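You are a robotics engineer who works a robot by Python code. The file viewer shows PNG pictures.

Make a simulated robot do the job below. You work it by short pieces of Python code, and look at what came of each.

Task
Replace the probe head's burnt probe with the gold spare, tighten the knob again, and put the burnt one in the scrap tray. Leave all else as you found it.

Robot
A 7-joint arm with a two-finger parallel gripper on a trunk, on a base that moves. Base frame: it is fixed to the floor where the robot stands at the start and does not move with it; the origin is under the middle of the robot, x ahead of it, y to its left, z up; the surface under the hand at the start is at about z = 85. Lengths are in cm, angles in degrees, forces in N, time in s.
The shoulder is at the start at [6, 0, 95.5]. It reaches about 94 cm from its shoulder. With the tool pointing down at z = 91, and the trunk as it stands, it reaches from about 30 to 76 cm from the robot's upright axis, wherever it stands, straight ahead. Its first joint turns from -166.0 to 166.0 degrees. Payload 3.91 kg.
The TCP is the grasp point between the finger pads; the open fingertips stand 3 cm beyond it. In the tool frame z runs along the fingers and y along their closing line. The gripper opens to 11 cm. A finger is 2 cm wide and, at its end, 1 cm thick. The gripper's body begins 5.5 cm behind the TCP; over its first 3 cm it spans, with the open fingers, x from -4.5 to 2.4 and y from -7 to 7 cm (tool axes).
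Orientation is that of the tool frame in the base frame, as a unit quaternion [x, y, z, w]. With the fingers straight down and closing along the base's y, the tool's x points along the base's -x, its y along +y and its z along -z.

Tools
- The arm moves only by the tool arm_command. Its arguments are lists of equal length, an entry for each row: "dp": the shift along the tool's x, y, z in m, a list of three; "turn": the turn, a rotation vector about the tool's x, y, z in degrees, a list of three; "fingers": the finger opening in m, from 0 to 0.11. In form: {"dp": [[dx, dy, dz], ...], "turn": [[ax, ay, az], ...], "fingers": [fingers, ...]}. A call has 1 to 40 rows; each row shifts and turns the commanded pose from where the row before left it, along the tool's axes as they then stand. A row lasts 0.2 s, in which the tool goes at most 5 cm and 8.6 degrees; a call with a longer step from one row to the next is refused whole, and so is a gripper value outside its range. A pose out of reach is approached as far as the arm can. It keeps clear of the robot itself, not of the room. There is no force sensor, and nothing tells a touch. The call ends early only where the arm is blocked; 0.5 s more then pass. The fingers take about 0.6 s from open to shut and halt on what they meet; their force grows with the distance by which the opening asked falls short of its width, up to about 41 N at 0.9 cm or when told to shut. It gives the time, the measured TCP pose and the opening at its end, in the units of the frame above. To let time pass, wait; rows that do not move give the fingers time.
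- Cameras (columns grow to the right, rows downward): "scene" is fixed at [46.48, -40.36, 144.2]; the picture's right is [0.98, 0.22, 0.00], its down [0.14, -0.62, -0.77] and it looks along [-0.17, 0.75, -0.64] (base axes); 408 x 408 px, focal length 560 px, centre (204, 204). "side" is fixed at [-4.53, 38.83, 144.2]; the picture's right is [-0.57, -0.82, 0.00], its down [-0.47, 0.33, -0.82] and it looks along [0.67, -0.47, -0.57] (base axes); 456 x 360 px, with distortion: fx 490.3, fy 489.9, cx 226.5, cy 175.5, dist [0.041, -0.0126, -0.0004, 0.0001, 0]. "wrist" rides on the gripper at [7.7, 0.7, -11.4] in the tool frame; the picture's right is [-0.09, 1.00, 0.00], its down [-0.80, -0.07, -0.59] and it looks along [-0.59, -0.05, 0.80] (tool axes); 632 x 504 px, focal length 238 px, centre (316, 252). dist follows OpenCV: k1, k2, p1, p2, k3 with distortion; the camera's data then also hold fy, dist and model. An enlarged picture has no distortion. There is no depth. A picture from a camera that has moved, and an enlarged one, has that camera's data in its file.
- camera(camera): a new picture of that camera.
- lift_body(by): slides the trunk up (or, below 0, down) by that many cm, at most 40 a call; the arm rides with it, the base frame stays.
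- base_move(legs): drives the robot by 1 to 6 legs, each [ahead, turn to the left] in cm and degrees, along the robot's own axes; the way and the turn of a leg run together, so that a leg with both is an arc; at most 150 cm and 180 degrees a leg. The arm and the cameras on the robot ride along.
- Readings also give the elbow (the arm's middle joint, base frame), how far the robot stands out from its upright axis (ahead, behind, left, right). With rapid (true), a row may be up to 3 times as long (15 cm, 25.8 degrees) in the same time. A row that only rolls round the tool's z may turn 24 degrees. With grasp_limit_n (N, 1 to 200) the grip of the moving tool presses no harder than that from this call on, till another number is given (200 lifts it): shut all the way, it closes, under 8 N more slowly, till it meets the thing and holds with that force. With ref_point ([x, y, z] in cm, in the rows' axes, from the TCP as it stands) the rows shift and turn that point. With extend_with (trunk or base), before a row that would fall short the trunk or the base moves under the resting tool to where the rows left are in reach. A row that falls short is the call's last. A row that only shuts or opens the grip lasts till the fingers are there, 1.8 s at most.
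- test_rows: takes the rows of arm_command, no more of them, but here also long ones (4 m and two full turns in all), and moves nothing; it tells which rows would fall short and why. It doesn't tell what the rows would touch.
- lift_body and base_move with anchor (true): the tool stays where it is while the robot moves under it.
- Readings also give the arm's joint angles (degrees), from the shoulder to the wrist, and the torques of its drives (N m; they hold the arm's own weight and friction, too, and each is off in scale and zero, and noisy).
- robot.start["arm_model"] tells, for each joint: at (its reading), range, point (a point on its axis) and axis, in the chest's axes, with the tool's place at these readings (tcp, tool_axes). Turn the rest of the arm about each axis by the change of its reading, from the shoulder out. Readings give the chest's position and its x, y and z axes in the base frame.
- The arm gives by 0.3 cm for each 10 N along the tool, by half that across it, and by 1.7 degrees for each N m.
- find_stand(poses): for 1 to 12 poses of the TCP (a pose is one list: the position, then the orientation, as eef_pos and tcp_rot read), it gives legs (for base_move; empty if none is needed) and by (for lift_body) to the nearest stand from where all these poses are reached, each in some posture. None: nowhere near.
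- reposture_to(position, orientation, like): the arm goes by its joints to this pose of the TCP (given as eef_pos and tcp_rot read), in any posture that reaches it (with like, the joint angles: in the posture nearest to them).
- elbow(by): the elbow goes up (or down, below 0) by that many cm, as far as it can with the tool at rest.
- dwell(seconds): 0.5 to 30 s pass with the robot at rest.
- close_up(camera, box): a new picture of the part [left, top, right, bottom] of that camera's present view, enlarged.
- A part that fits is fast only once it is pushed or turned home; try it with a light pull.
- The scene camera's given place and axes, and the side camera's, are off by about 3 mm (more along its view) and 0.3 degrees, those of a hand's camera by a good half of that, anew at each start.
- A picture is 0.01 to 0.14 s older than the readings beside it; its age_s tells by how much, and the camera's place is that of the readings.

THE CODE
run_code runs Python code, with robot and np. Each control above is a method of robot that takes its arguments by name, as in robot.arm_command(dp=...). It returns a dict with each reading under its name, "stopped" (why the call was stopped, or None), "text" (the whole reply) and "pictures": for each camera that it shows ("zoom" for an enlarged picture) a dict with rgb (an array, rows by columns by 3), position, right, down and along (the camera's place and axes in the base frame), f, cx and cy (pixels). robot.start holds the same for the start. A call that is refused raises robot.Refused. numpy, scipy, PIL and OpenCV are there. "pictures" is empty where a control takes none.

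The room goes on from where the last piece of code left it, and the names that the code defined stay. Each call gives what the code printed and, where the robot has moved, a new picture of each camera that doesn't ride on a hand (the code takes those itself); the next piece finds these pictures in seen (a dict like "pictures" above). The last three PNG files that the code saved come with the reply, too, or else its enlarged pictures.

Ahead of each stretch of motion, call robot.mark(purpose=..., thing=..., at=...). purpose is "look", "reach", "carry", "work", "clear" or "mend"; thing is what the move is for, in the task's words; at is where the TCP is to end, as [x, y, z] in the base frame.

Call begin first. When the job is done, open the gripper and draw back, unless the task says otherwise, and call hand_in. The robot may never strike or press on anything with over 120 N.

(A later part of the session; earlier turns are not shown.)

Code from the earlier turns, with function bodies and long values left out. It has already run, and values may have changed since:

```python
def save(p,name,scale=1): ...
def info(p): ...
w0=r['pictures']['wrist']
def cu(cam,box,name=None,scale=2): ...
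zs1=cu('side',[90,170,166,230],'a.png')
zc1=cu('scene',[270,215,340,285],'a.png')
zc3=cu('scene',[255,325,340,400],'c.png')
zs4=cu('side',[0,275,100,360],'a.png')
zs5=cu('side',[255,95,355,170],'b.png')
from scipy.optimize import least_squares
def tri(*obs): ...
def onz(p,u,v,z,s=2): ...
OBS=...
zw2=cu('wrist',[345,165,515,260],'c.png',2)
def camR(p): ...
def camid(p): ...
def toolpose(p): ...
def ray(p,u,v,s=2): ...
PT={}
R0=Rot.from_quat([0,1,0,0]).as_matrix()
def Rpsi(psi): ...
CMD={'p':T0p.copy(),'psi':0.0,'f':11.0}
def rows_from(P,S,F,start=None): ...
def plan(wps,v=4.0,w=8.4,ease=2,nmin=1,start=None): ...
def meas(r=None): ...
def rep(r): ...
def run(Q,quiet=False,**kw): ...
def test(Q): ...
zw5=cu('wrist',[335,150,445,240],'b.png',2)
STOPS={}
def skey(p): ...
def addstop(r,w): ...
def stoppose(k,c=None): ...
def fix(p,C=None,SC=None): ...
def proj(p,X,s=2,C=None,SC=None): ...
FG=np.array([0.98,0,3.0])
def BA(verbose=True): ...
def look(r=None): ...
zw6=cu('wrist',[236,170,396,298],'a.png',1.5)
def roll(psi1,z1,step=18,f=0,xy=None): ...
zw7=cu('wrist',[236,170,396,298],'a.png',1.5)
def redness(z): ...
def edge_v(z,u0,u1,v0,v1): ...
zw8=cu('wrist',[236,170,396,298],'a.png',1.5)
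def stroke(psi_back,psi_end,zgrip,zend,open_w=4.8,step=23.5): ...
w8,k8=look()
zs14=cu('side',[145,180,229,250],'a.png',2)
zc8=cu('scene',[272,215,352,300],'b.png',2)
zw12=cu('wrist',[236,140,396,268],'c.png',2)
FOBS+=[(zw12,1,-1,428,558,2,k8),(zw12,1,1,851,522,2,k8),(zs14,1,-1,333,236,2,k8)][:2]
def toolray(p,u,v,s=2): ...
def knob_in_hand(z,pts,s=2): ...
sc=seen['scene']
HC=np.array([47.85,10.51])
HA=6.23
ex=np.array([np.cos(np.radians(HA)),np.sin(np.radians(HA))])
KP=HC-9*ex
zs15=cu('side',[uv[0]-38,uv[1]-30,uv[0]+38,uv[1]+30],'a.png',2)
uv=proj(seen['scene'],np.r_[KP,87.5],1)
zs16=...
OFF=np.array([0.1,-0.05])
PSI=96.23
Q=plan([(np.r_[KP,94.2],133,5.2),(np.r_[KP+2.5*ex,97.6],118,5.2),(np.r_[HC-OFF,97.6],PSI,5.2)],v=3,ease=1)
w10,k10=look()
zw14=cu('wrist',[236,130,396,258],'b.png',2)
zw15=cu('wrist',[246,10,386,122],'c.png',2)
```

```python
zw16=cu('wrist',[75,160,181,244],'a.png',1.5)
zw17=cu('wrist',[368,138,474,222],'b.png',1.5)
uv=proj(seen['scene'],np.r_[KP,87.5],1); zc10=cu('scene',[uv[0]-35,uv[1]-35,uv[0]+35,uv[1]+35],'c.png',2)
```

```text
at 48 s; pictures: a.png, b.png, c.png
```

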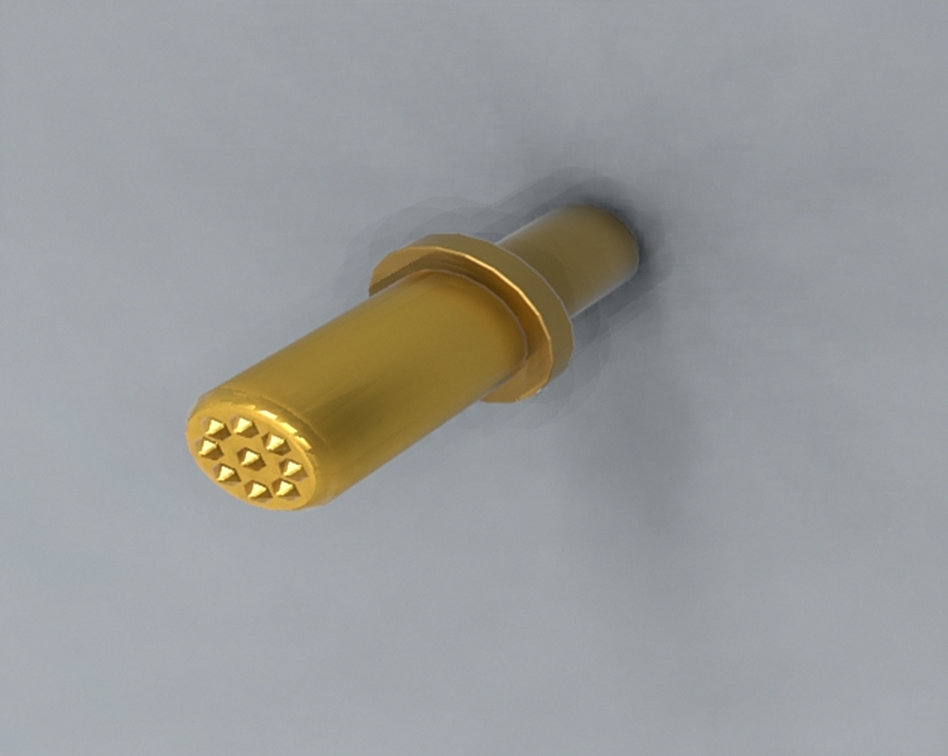

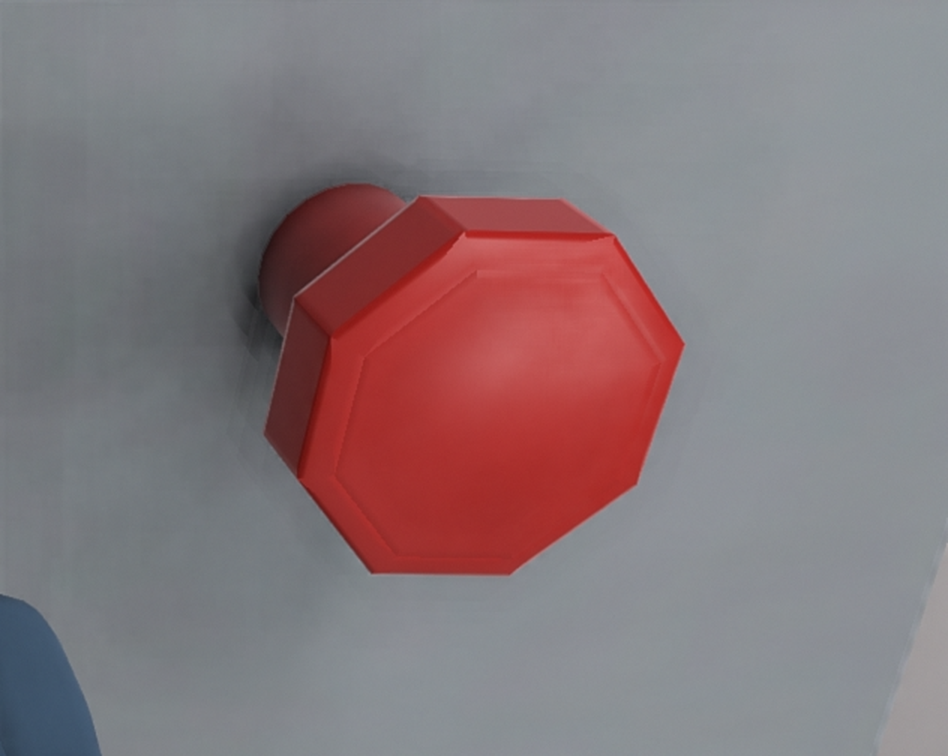

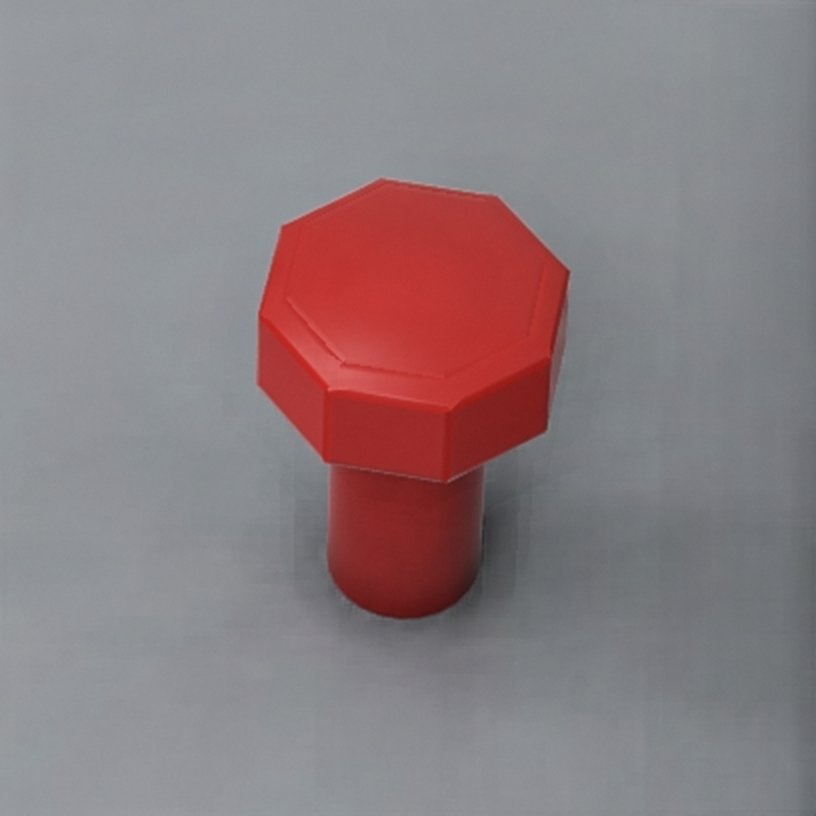

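```python
OBS['P2'].append((zw14,677,955)); OBS['P3'].append((zw14,619,291)); OBS['S'].append((zw14,650,624)); OBS['P4'].append((zw15,564,789))
OBS['D'].append((zw15,218,52)); OBS['scr3'].append((zw15,888,150)); OBS['scr4'].append((zw15,191,229)); OBS['blkC'].append((zw15,859,325))
OBS['SP']=[(zs1,442,209),(zw16,250,459,1.5)]
FOBS+=[(zw14,1,-1,322,644,2,k10),(zw14,1,1,960,594,2,k10),(zw14,-1,-1,362,838,2,k10)]
BA(False); print('spare',PT['SP'], [ (n,PT[n]) for n in ('S','P1','P2','P3','P4')])
def knob_world(obs):
    def f(x):
        r=[]
        for z,pts,s in obs:
            for u,v in pts:
                P=onz(z,u,v,x[2],s); a=np.arctan2(P[1]-x[1],P[0]-x[0]); a0=np.radians(x[3])+np.round((a-np.radians(x[3]))/(np.pi/4))*np.pi/4
                r+=list(P[:2]-x[:2]-1.79*np.array([np.cos(a0),np.sin(a0)]))
        return r
    s_=least_squares(f,[KP[0],KP[1],89.5,21.5]); return s_.x,np.abs(s_.fun).max()
KPARK,e=knob_world([(zw17,[(464,233),(614,235),(685,344),(637,484),(511,575),(372,573),(300,478),(330,337)],1.5),(zc10,[(382,178),(497,196),(570,271),(551,355),(449,408),(329,389),(260,314),(283,226)],2)])
print('parked knob',KPARK,e)
tp,tR=stoppose(k10); print(tp,CMD, tR.T@(PT['S']-tp), tR.T@(PT['P4']-tp), tR.T@(PT['P1']-tp))
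```

```text
{'scene': array([ 0.13, -0.08, -0.2 ,  0.07, -0.3 ,  0.25]), 'side': array([ 0.02, -0.15,  0.15, -0.  ,  0.06,  0.05]), 'wrist': array([-0.12, -0.23, -0.16,  0.06,  0.14,  0.01])} [0.99 0.07 3.  ] cost 33.1963391362915
stop [ 34.81  21.98 113.46] read [ 34.79  22.01 113.44] cam [ 34.84  21.97 113.52] c [-0.   -0.01 -0.02  0.04 -0.07 -0.08]
stop [ 47.93  10.47 100.41] read [ 47.96  10.44 100.38] cam [ 48.05  10.48 100.38] c [-0.08  0.01  0.02 -0.02 -0.01  0.05]
stop [47.87 10.55 97.08] read [47.9  10.62 97.07] cam [47.85 10.49 97.1 ] c [-0.   -0.01  0.   -0.    0.    0.  ]
stop [47.78 10.52 97.09] read [47.76 10.48 97.16] cam [47.87 10.58 96.99] c [-0.03 -0.01  0.02  0.    0.01 -0.05]
stop [47.84 10.51 97.13] read [47.94 10.58 97.1 ] cam [47.84 10.38 97.13] c [-0.05  0.03  0.02  0.    0.01 -0.01]
stop [47.73 10.51 97.34] read [47.78 10.55 97.3 ] cam [47.69 10.47 97.38] c [-0. -0. -0.  0.  0. -0.]
stop [47.76 10.53 97.46] read [47.86 10.62 97.47] cam [47.66 10.45 97.45] c [-0.  0. -0.  0.  0.  0.]
stop [47.8  10.55 98.01] read [47.71 10.63 97.99] cam [47.89 10.48 98.03] c [-0. -0. -0. -0. -0.  0.]
stop [ 47.86  10.5  102.59] read [ 47.9   10.5  102.66] cam [ 47.69  10.46 102.48] c [ 0.07  0.02  0.02  0.04 -0.04  0.02]
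stop [38.97  9.51 90.98] read [39.08  9.53 90.96] cam [38.87  9.5  91.  ] c [-0. -0.  0. -0.  0.  0.]
stop [47.9  10.47 97.74] read [47.87 10.53 97.77] cam [47.74 10.46 97.89] c [ 0.1  -0.03 -0.08 -0.05  0.01  0.03]
  big ('f-11', 'wrist', array([ 0.02, -0.08]))
spare [66.13 12.09 90.7 ] [('S', array([47.83, 10.52, 92.71])), ('P1', array([47.05, 17.69, 93.48])), ('P2', array([47.46, 13.9 , 93.47])), ('P3', array([48.2 ,  7.14, 93.46])), ('P4', array([48.61,  3.36, 93.47]))]
parked knob [38.94  9.5  89.54 23.03] 0.05166160185320867
[47.9  10.47 97.74] {'p': array([47.75, 10.56, 97.6 ]), 'psi': np.float64(96.23), 'f': np.float64(5.2)} [-0.07  0.04  5.04] [7.13 0.07 4.28] [-7.28  0.02  4.25]
at 48 s; pictures: none, as the robot has not moved
```

```python
PCMD=np.array([47.69,10.60])
Q=plan([(np.r_[PCMD,93.33],PSI,4.8)],v=1.8,ease=1)
r=run(Q)
w11,k11=look()
zs17=cu('side',[150,205,226,265],'a.png',2)
zw18=cu('wrist',[236,160,396,288],'b.png',2)
zc11=cu('scene',[268,240,338,310],'c.png',2)
```

```text
t 49.8 pos [47.72 10.39 93.4 ] err [ 0.03 -0.21  0.07] psi 96.32 (cmd 96.2) tilt [-0.23 -0.26] w 4.83 stop None
   q [4.5, 14.7, 21.6, 112.4, -6.8, 54.4, -76.0] tau [0.34, -12.86, 0.53, -7.53, -0.14, 0.29, 0.04]
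stop [47.72 10.39 93.4 ] [47.83 10.53 93.43]
at 50 s; pictures: scene, side, a.png, b.png, c.png
```

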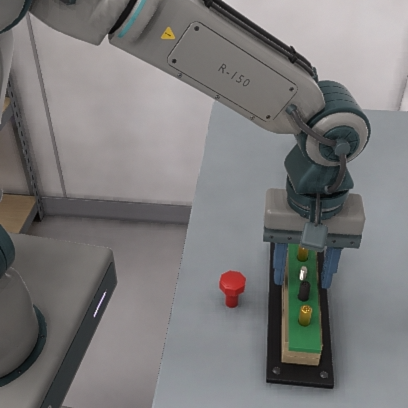

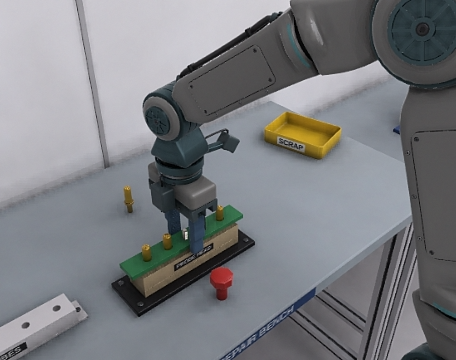

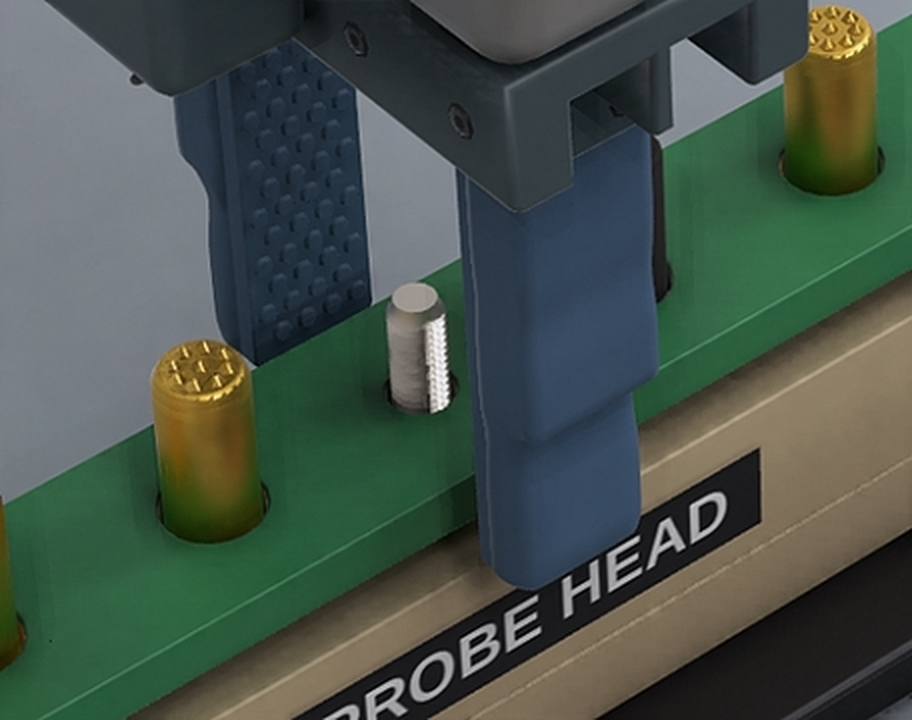

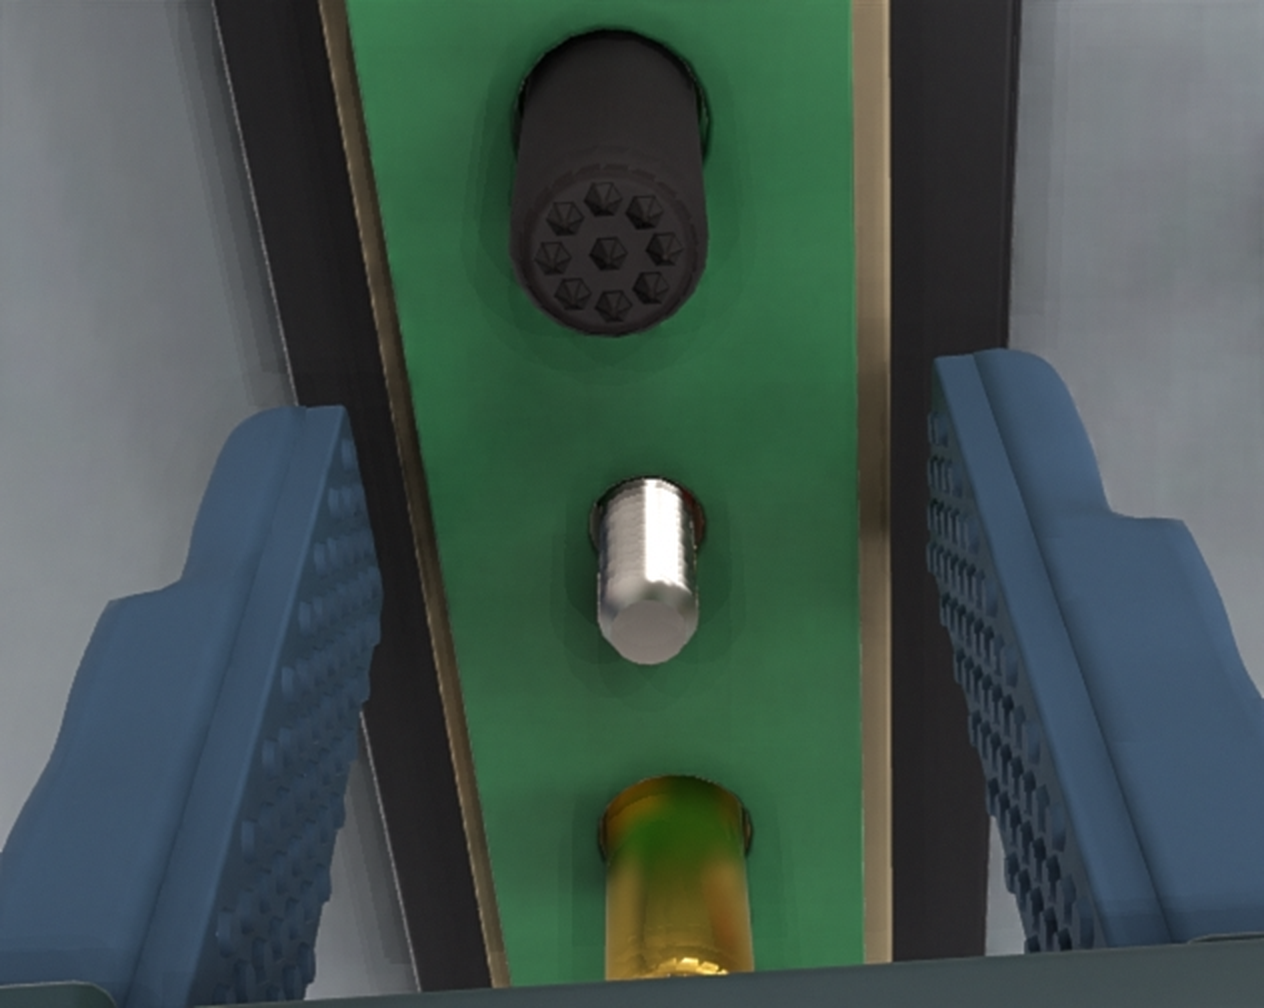

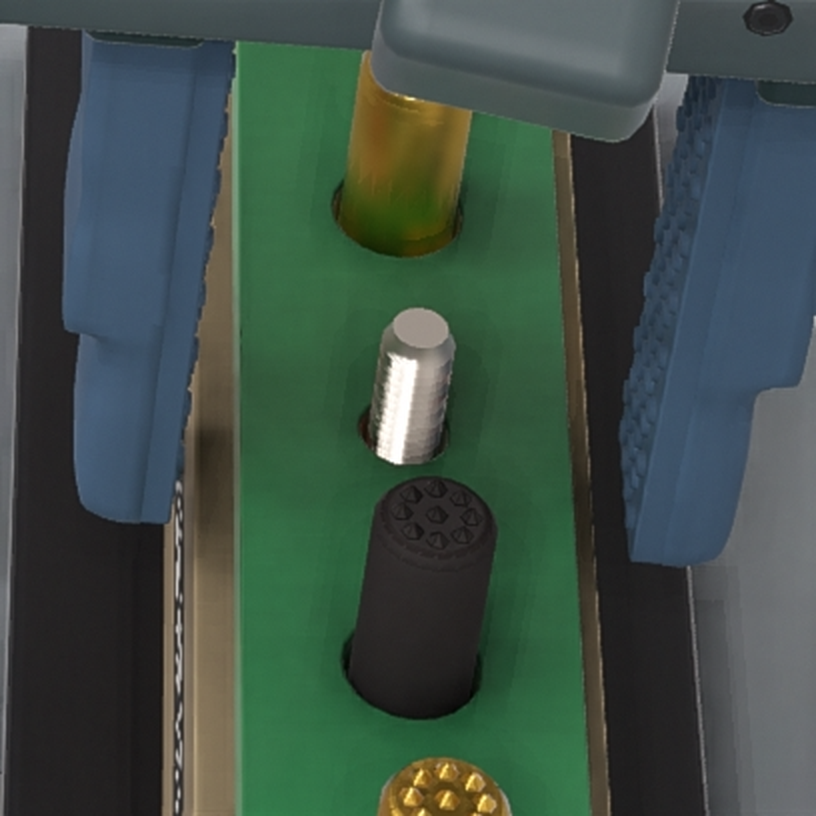

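```python
def pnp(k,obs,fobs=()):
    def f(c):
        r=list(c[:3]/0.08)+list(c[3:]/0.12)
        for o in obs:
            z,n,u,v=o[:4]; s=o[4] if len(o)>4 else 2; P=PT[n] if isinstance(n,str) else n
            e=(proj(z,P,s,SC={k:c})-(u,v))/s/z['f']*np.linalg.norm(P-z['position']); r+=list(e/0.015)
        tp,tR=stoppose(k,c)
        for z,sx,sy,u,v in fobs:
            P=tp+tR@np.array([sx*FG[0],sy*(STOPS[k]['w']/2+FG[1]),FG[2]])
            e=(proj(z,P,2,SC={k:c})-(u,v))/2/z['f']*np.linalg.norm(P-z['position']); r+=list(e/0.04)
        return np.array(r)
    s=least_squares(f,np.zeros(6)); STOPS[k]['c']=s.x; tp,tR=stoppose(k); M=tR@R0.T
    print('true',tp,'minus cmd',tp-STOPS[k]['cmd']['p'],'psi %.2f'%np.degrees(np.arctan2(M[1,0],M[0,0])),'tilt',np.degrees(tR[:2,2]),'res',s.fun[6:])
    return tp,tR
tp,tR=pnp(k11,[(zw18,'P3',608,254),(zw18,'S',649,630)],[(zc11,1,1,168,523),(zc11,1,-1,630,562)])
print(tR.T@(PT['S']-tp))
```

```text
true [47.83 10.5  93.43] minus cmd [ 0.14 -0.1   0.1 ] psi 96.36 tilt [-0.3  -0.19] res [-0.17 -0.19 -0.07  0.75  0.86 -0.28 -0.44 -0.85]
[-0.03 -0.    0.72]
at 50 s; pictures: none, as the robot has not moved
```

```python
r=run([np.r_[PCMD,93.33,PSI,0]])
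w12,k12=look(); zw19=cu('wrist',[236,160,396,288]); zw19b=cu('wrist',[216,0,416,160])
robot.mark(purpose='carry',thing='green plate of the probe head',at=[HC[0],HC[1],97.6])
r=run(plan([(np.r_[PCMD,97.5],PSI,0)],v=1.0,ease=1))
w13,k13=look()
zs18=cu('side',[110,175,260,290],'a.png',2)
zw20=cu('wrist',[236,130,396,258],'b.png',2)
zc12=cu('scene',[240,200,400,380],'c.png',2)
zw20b=cu('wrist',[216,0,416,160])
```

```text
t 50.8 pos [47.73 10.4  93.4 ] err [ 0.04 -0.2   0.07] psi 96.32 (cmd 96.2) tilt [-0.23 -0.26] w 3.56 stop None
   q [4.5, 14.7, 21.6, 112.3, -6.8, 54.4, -76.0] tau [0.26, -12.7, 0.66, -7.22, -0.15, 0.12, 0.1]
stop [47.73 10.4  93.4 ] [47.84 10.54 93.44]
t 52.4 pos [47.78 10.74 97.7 ] err [0.09 0.14 0.2 ] psi 96.32 (cmd 96.2) tilt [-0.23 -0.26] w 3.56 stop None
   q [5.0, 11.5, 22.0, 108.8, -5.1, 60.8, -77.3] tau [0.33, -12.68, 0.34, -8.3, -0.14, 0.29, 0.05]
stop [47.78 10.74 97.7 ] [47.61 10.66 97.61]
at 52 s; pictures: scene, side, a.png, b.png, c.png
```

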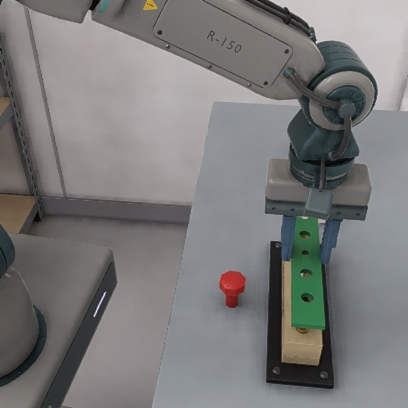

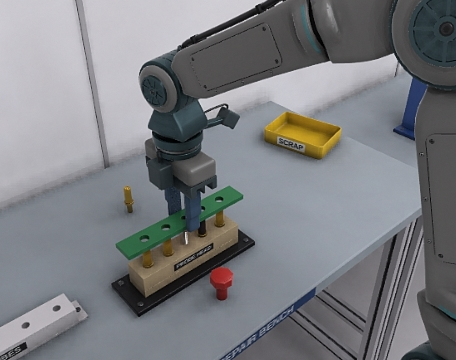

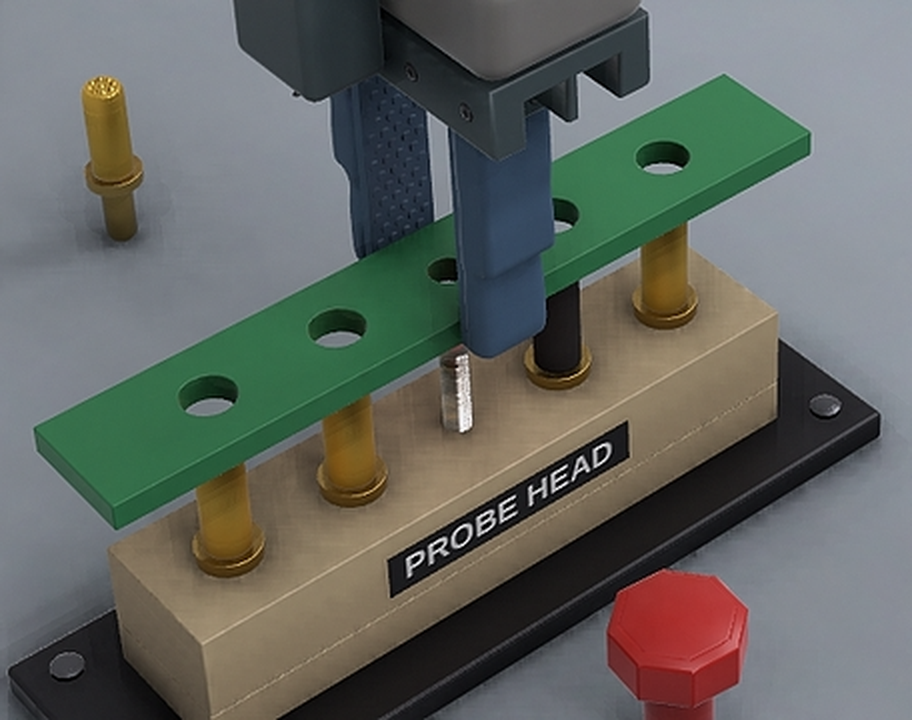

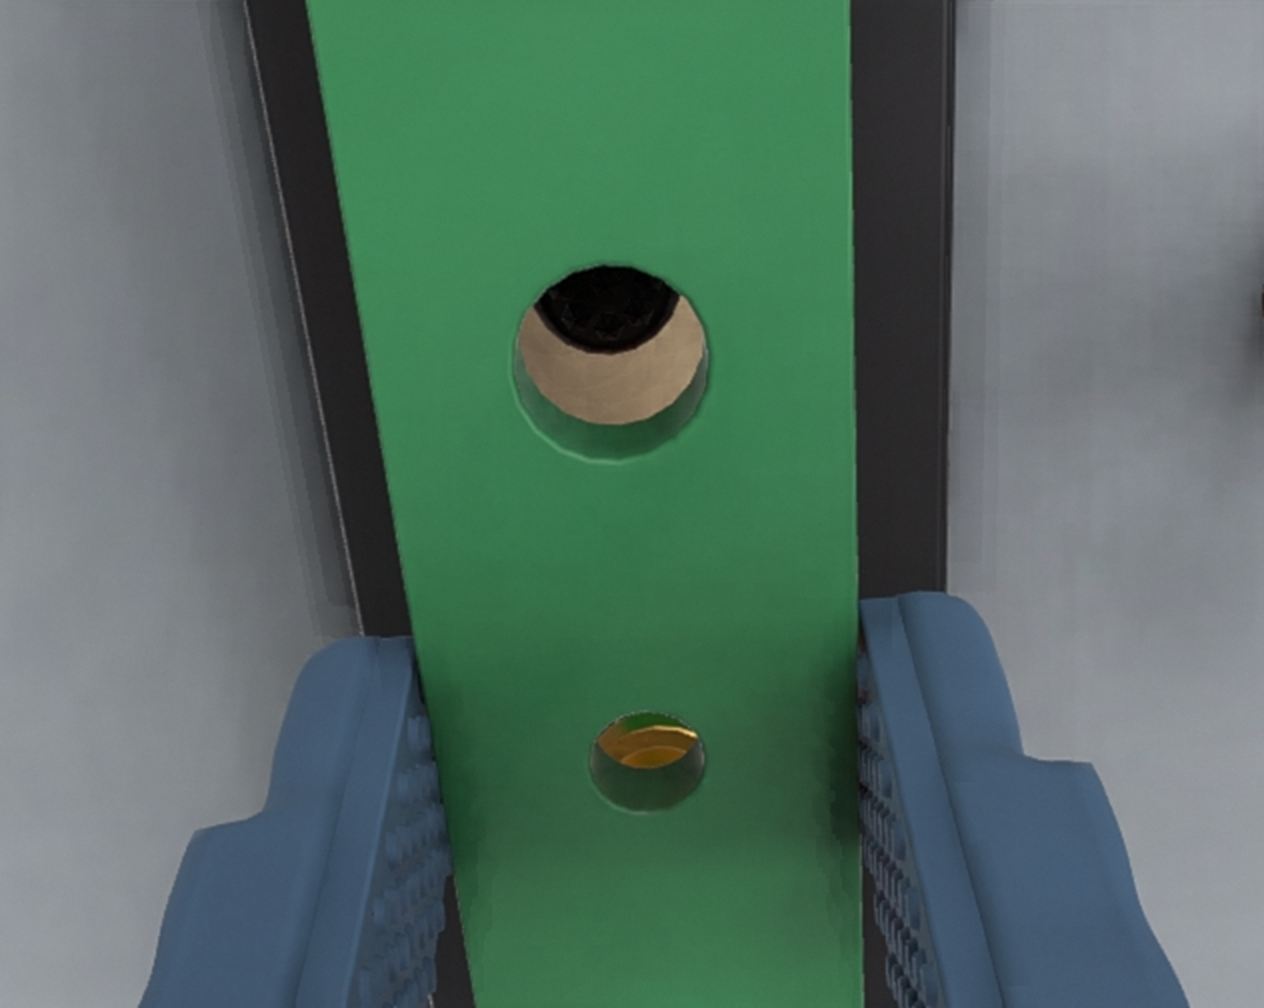

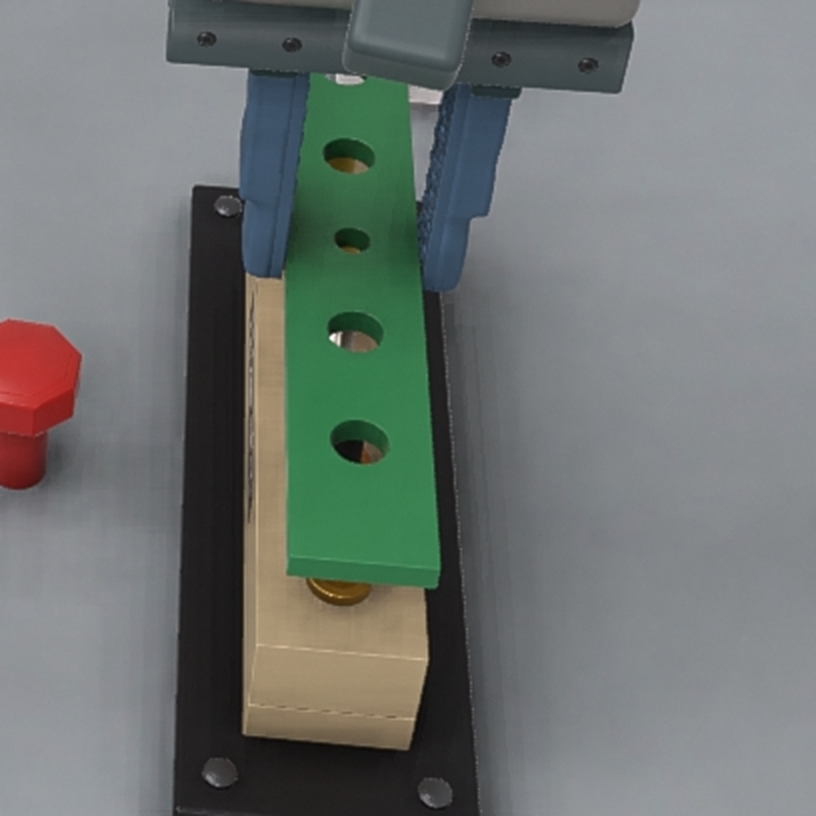

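```python
PP=PCMD+9.5*ex
robot.mark(purpose='carry',thing='green plate of the probe head',at=[PP[0]+.14,PP[1]-.1,88.0])
Q=plan([(np.r_[PCMD+5*ex,97.0],PSI,0),(np.r_[PP,92.0],PSI,0),(np.r_[PP,89.2],PSI,0)],v=2.8,ease=1)
Q=np.vstack([Q,[np.r_[PP,88.35,PSI,0]],[np.r_[PP,87.83,PSI,0]]]); print(Q)
r=run(Q)
w14,k14=look(); save(w14,'a.png',1.5)
zc13=cu('scene',[322,260,408,385],'b.png',2)
zw21=cu('wrist',[236,130,396,258],'c.png',1.5)
```

```text
[[48.93 10.73 97.47 96.23  0.  ]
 [51.38 11.   97.23 96.23  0.  ]
 [53.75 11.26 96.56 96.23  0.  ]
 [55.66 11.47 95.   96.23  0.  ]
 [56.97 11.61 92.91 96.23  0.  ]
 [57.13 11.63 90.44 96.23  0.  ]
 [57.13 11.63 89.2  96.23  0.  ]
 [57.13 11.63 88.35 96.23  0.  ]
 [57.13 11.63 87.83 96.23  0.  ]]
t 54.5 pos [57.22 11.63 88.08] err [ 0.09 -0.    0.25] psi 96.32 (cmd 96.2) tilt [-0.07 -0.25] w 3.56 stop None
   q [2.7, 31.5, 21.2, 96.8, -13.6, 54.2, -72.8] tau [0.49, -17.05, 0.99, -7.0, -0.22, 0.35, 0.13]
stop [57.22 11.63 88.08] [57.31 11.64 87.95]
at 54 s; pictures: scene, side, a.png, b.png, c.png
```

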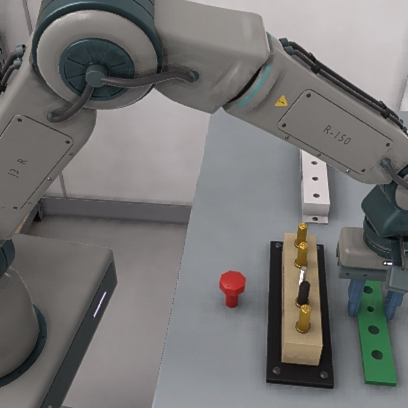

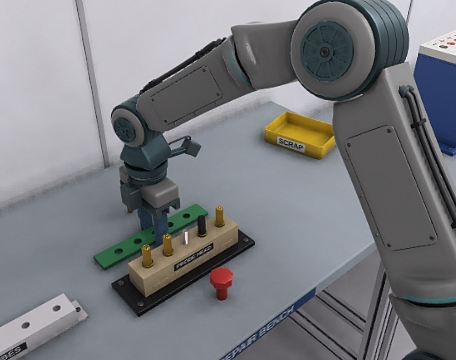

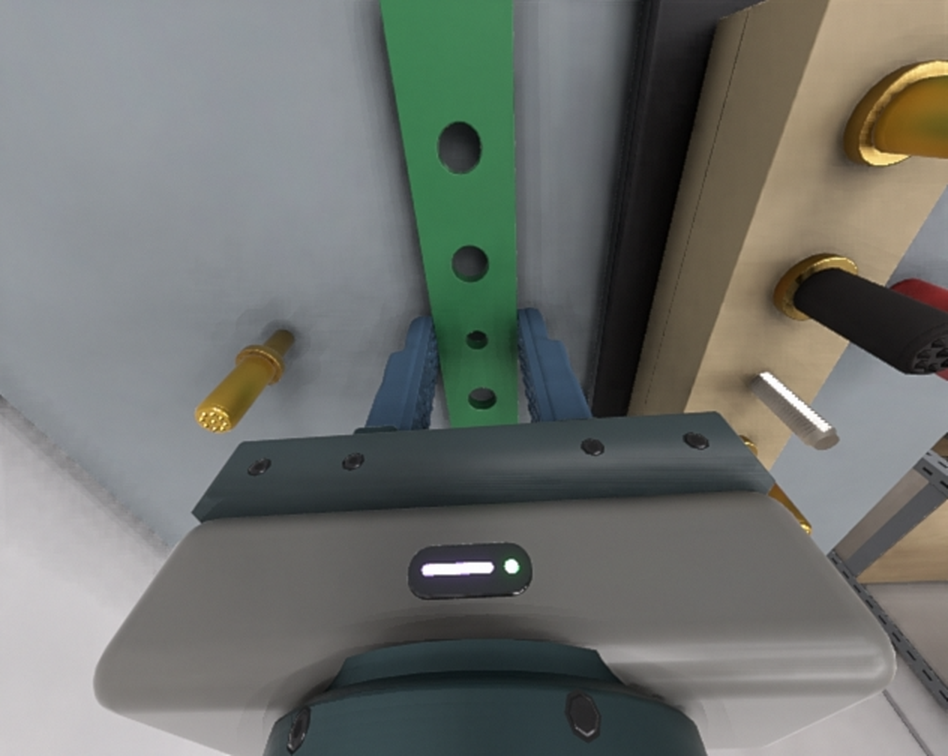

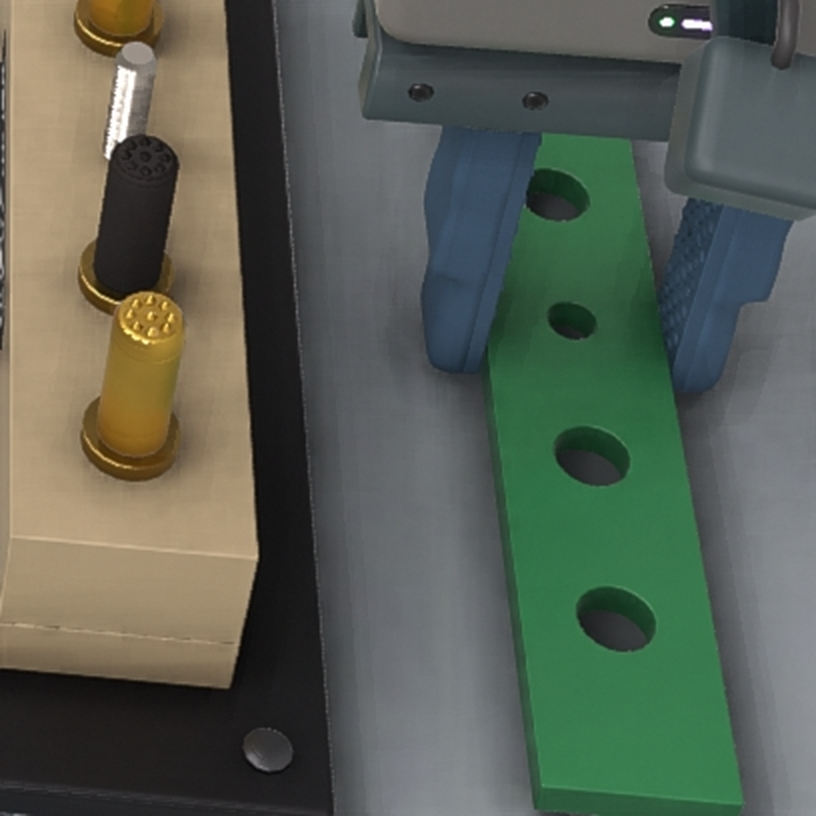

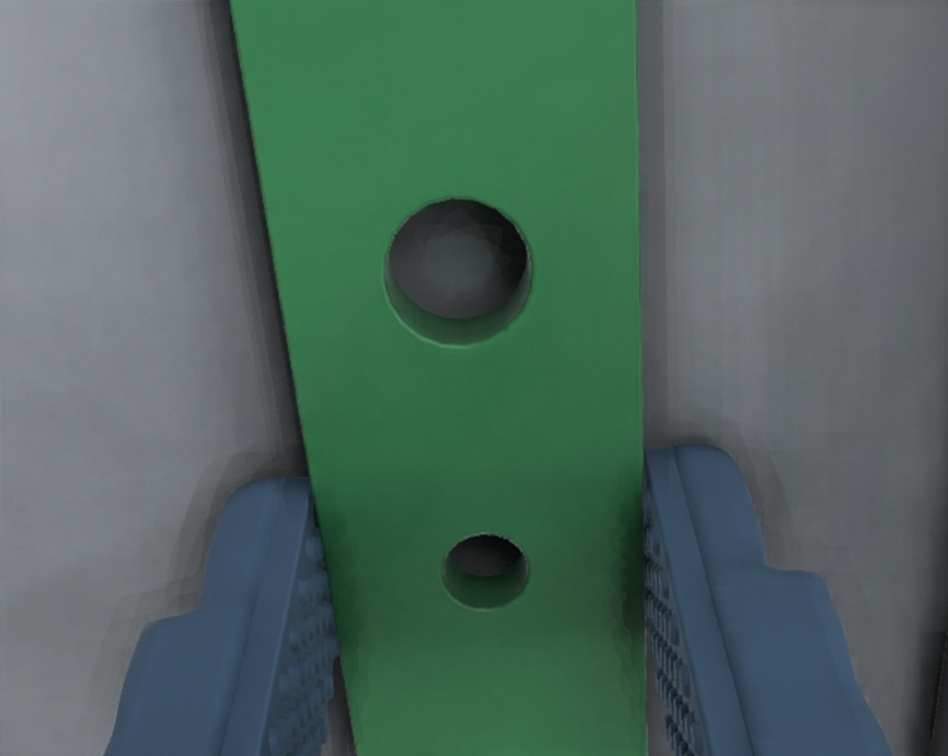

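```python
zw22=cu('wrist',[110,205,216,295]); zw23=cu('wrist',[480,150,632,310])
robot.mark(purpose='clear',thing='green plate of the probe head',at=[PP[0],PP[1],92])
r=run([np.r_[PP,87.83,PSI,4.9]],quiet=True)
zw24=cu('wrist',[236,130,396,258]); PLATEPARK=dict(CMD)
OFF=np.array([0.13,-0.08]); B3=PT['P3'][:2]-OFF
robot.mark(purpose='reach',thing='burnt probe',at=[PT['P3'][0],PT['P3'][1],94.0])
Q=plan([(np.r_[PP,91.5],PSI,4.9),(np.r_[PP*0.65+B3*0.35,97.3],PSI,4.0),(np.r_[B3,97.6],PSI,3.2)],v=3,ease=1); print(Q)
r=run(Q)
w15,k15=look()
zw25=cu('wrist',[236,130,396,258],'b.png',2)
save(zw22,'a.png',1.5); save(zw23,'c.png',1.5)
```

```text
[[57.13 11.63 89.28 96.23  4.9 ]
 [57.08 11.61 92.17 96.23  4.88]
 [56.19 11.17 94.88 96.23  4.6 ]
 [54.53 10.36 97.06 96.23  4.13]
 [51.98  9.12 97.49 96.23  3.67]
 [49.37  7.85 97.59 96.23  3.34]
 [48.07  7.22 97.6  96.23  3.2 ]]
t 57.2 pos [48.18  7.21 97.63] err [ 0.11 -0.01  0.03] psi 96.32 (cmd 96.2) tilt [-0.07 -0.25] w 3.21 stop None
   q [10.9, 11.0, 23.4, 109.5, -5.2, 60.5, -81.8] tau [0.31, -11.63, 0.28, -7.61, -0.13, 0.13, 0.05]
stop [48.18  7.21 97.63] [48.04  7.17 97.6 ]
at 57 s; pictures: scene, side, b.png, a.png, c.png
```

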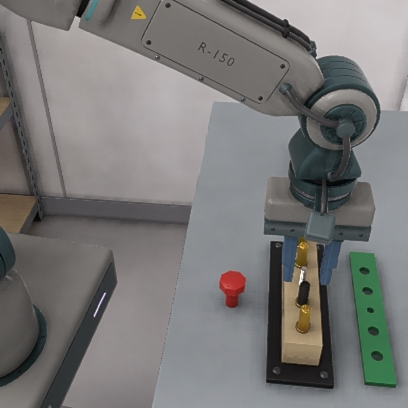

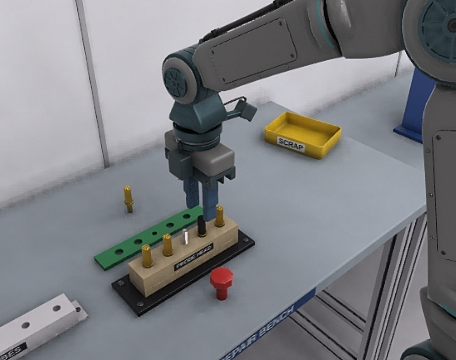

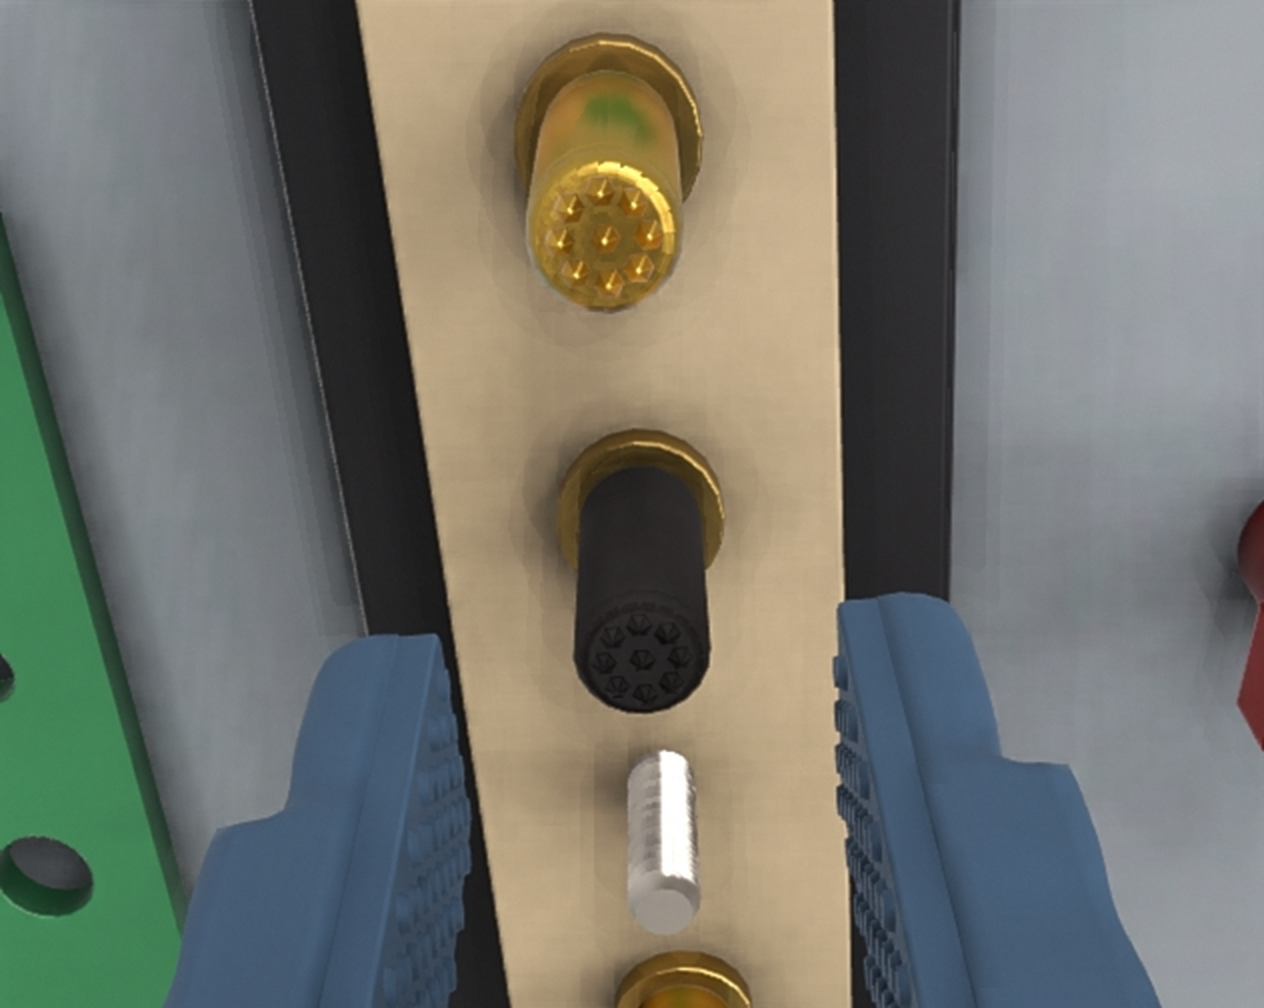

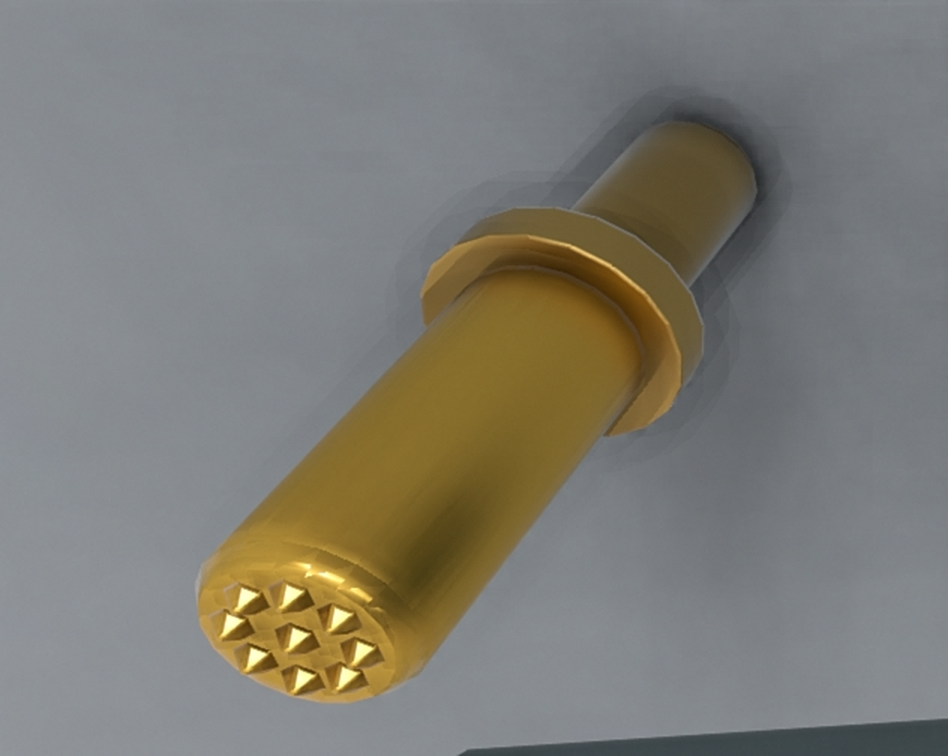

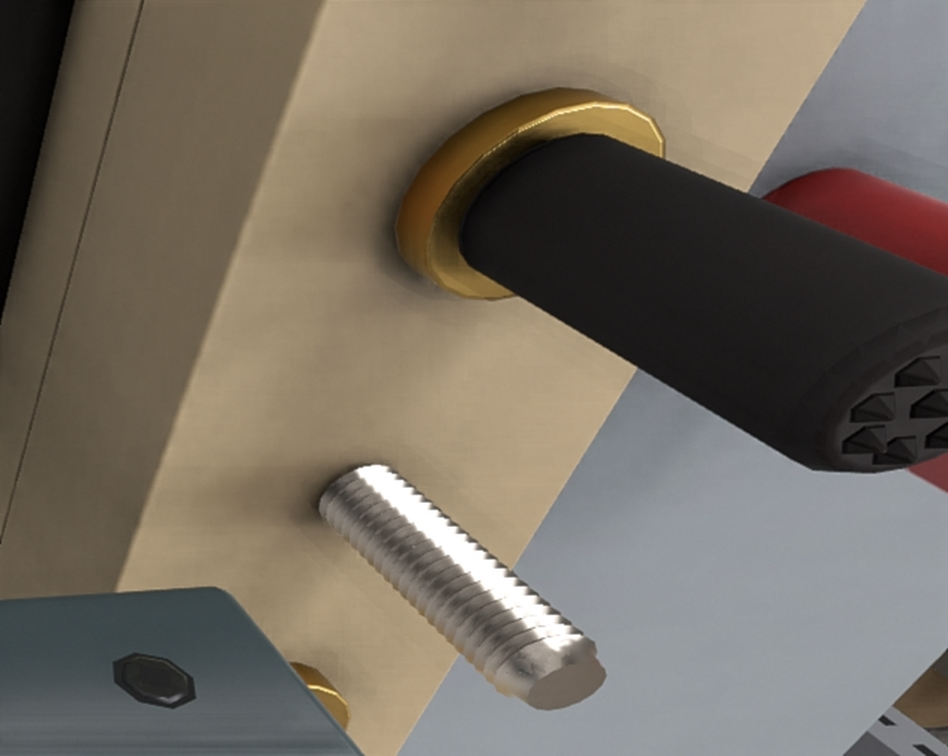

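```python
OBS['SP'].append((zw22,296,639,1.5)); OBS['S'].append((zw23,566,685,1.5)); OBS['P3'].append((zw23,931,405,1.5))
OBS['P3'].append((zw25,642,660)); OBS['S'].append((zw25,665,911)); OBS['P4'].append((zw25,606,238))
OBS['P3'].append((zw18,608,254)); OBS['S'].append((zw18,649,630))
FOBS+=[(zw25,1,-1,440,634,2,k15),(zw25,1,1,838,603,2,k15),(zc11,1,1,168,523,2,k11),(zc11,1,-1,630,562,2,k11)]
import time; t=time.time(); BA(False); print(time.time()-t)
print([ (n,PT[n]) for n in ('SP','S','P1','P2','P3','P4')])
tp,tR=stoppose(k15); print(tp-CMD['p'],tR.T@(PT['P3']-tp))
for h in (87.7,87.9,88.1): print(h,[onz(zs5,u,v,h) for u,v in ((80,325),(290,163),(797,315),(605,503))])
print([onz(zs5,u,v,84.9) for u,v in ((83,445),(590,609))], [onz(w0,u,v,87.9,1.5) for u,v in ((80,453),(140,417),(167,505))])
```

```text
{'scene': array([ 0.12, -0.09, -0.15,  0.07, -0.3 ,  0.26]), 'side': array([ 0.03, -0.13,  0.13,  0.01,  0.05,  0.04]), 'wrist': array([-0.12, -0.23, -0.18,  0.04,  0.15,  0.01])} [0.99 0.08 3.  ] cost 38.135535275635625
stop [ 34.81  21.98 113.45] read [ 34.79  22.01 113.44] cam [ 34.84  21.97 113.52] c [-0.01 -0.01 -0.03  0.04 -0.04 -0.08]
stop [ 47.91  10.47 100.4 ] read [ 47.96  10.44 100.38] cam [ 48.05  10.48 100.38] c [-0.09  0.01  0.02 -0.03 -0.01  0.02]
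stop [47.86 10.54 97.09] read [47.9  10.62 97.07] cam [47.85 10.49 97.1 ] c [-0.01 -0.01  0.01 -0.    0.    0.  ]
stop [47.78 10.52 97.09] read [47.76 10.48 97.16] cam [47.87 10.58 96.99] c [-0.04 -0.01  0.01  0.01  0.01 -0.06]
stop [47.82 10.52 97.14] read [47.94 10.58 97.1 ] cam [47.84 10.38 97.13] c [-0.07  0.04  0.02  0.    0.01 -0.01]
stop [47.73 10.51 97.34] read [47.78 10.55 97.3 ] cam [47.69 10.47 97.38] c [-0.  0. -0.  0. -0.  0.]
stop [47.76 10.53 97.46] read [47.86 10.62 97.47] cam [47.66 10.45 97.45] c [-0.  0.  0.  0. -0.  0.]
stop [47.8  10.55 98.01] read [47.71 10.63 97.99] cam [47.89 10.48 98.03] c [-0. -0. -0.  0.  0.  0.]
stop [ 47.85  10.5  102.59] read [ 47.9   10.5  102.66] cam [ 47.69  10.46 102.48] c [ 0.05  0.02  0.02  0.03 -0.03  0.01]
stop [38.97  9.51 90.98] read [39.08  9.53 90.96] cam [38.87  9.5  91.  ] c [-0. -0. -0.  0.  0. -0.]
stop [47.89 10.48 97.73] read [47.87 10.53 97.77] cam [47.74 10.46 97.89] c [ 0.08 -0.02 -0.1  -0.06 -0.02 -0.03]
stop [47.82 10.51 93.42] read [47.72 10.39 93.4 ] cam [47.83 10.53 93.43] c [ 0.04  0.05  0.   -0.01  0.01 -0.  ]
stop [47.78 10.47 93.42] read [47.73 10.4  93.4 ] cam [47.84 10.54 93.44] c [-0.  0. -0.  0. -0.  0.]
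stop [47.69 10.7  97.66] read [47.78 10.74 97.7 ] cam [47.61 10.66 97.61] c [-0.  0. -0.  0.  0. -0.]
stop [57.26 11.62 88.  ] read [57.22 11.63 88.08] cam [57.31 11.64 87.95] c [-0.01 -0.02 -0.02  0.05 -0.01  0.07]
stop [48.15  7.15 97.64] read [48.18  7.21 97.63] cam [48.04  7.17 97.6 ] c [ 0.04 -0.04  0.03  0.02  0.    0.05]
  big ('f-11', 'wrist', array([ 0.03, -0.08]))
6.704673767089844
[('SP', array([66.15, 12.09, 90.68])), ('S', array([47.82, 10.52, 92.71])), ('P1', array([47.04, 17.69, 93.48])), ('P2', array([47.44, 13.9 , 93.47])), ('P3', array([48.19,  7.15, 93.48])), ('P4', array([48.59,  3.37, 93.49]))]
[ 0.07 -0.07  0.04] [ 0.   -0.05  4.16]
87.7 [array([ 73.12, -25.76,  87.7 ]), array([ 76.89, -36.02,  87.7 ]), array([ 63.03, -41.2 ,  87.7 ]), array([ 59.13, -30.72,  87.7 ])]
87.9 [array([ 72.85, -25.53,  87.9 ]), array([ 76.61, -35.75,  87.9 ]), array([ 62.79, -40.92,  87.9 ]), array([ 58.9 , -30.47,  87.9 ])]
88.1 [array([ 72.58, -25.3 ,  88.1 ]), array([ 76.32, -35.49,  88.1 ]), array([ 62.55, -40.64,  88.1 ]), array([ 58.68, -30.22,  88.1 ])]
[array([ 72.  , -25.13,  84.9 ]), array([ 58.9 , -30.42,  84.9 ])] [array([ 62.86, -40.98,  87.9 ]), array([ 56.63, -27.09,  87.9 ]), array([ 76.76, -35.75,  87.9 ])]
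at 57 s; pictures: none, as the robot has not moved
```

```python
B3=np.array([48.11,7.22])
Q=plan([(np.r_[B3,93.95],PSI,2.8)],v=1.8,ease=1)
r=run(np.vstack([Q,[np.r_[B3,93.95,PSI,0]]]))
w16,k16=look(); zw26=cu('wrist',[256,165,376,261],'a.png',1.5); zw26b=cu('wrist',[246,70,386,182])
zs19=cu('side',[165,195,241,255])
robot.mark(purpose='work',thing='burnt probe',at=[PT['P3'][0],PT['P3'][1],97.2])
r=run([np.r_[B3,94.15,PSI,0],np.r_[B3,94.45,PSI,0]])
zs20=cu('side',[165,195,241,255],'b.png',2)
zw27=cu('wrist',[256,165,376,261],'c.png',1.5)
```

```text
t 58.8 pos [48.28  7.2  94.1 ] err [ 0.17 -0.02  0.15] psi 96.32 (cmd 96.2) tilt [-0.15 -0.17] w 1.16 stop None
   q [10.3, 13.8, 23.0, 112.4, -6.8, 55.2, -80.4] tau [0.03, -12.57, 0.6, -7.63, -0.18, 0.08, 0.08]
stop [48.28  7.2  94.1 ] [48.29  7.24 94.05]
t 59.5 pos [48.18  7.33 94.37] err [ 0.07  0.11 -0.08] psi 96.32 (cmd 96.2) tilt [-0.07 -0.25] w 1.16 stop None
   q [10.4, 13.3, 23.0, 112.3, -6.5, 55.6, -80.6] tau [-0.15, -12.11, 0.69, -7.82, -0.17, 0.27, 0.06]
at 60 s; pictures: scene, side, a.png, b.png, c.png
```

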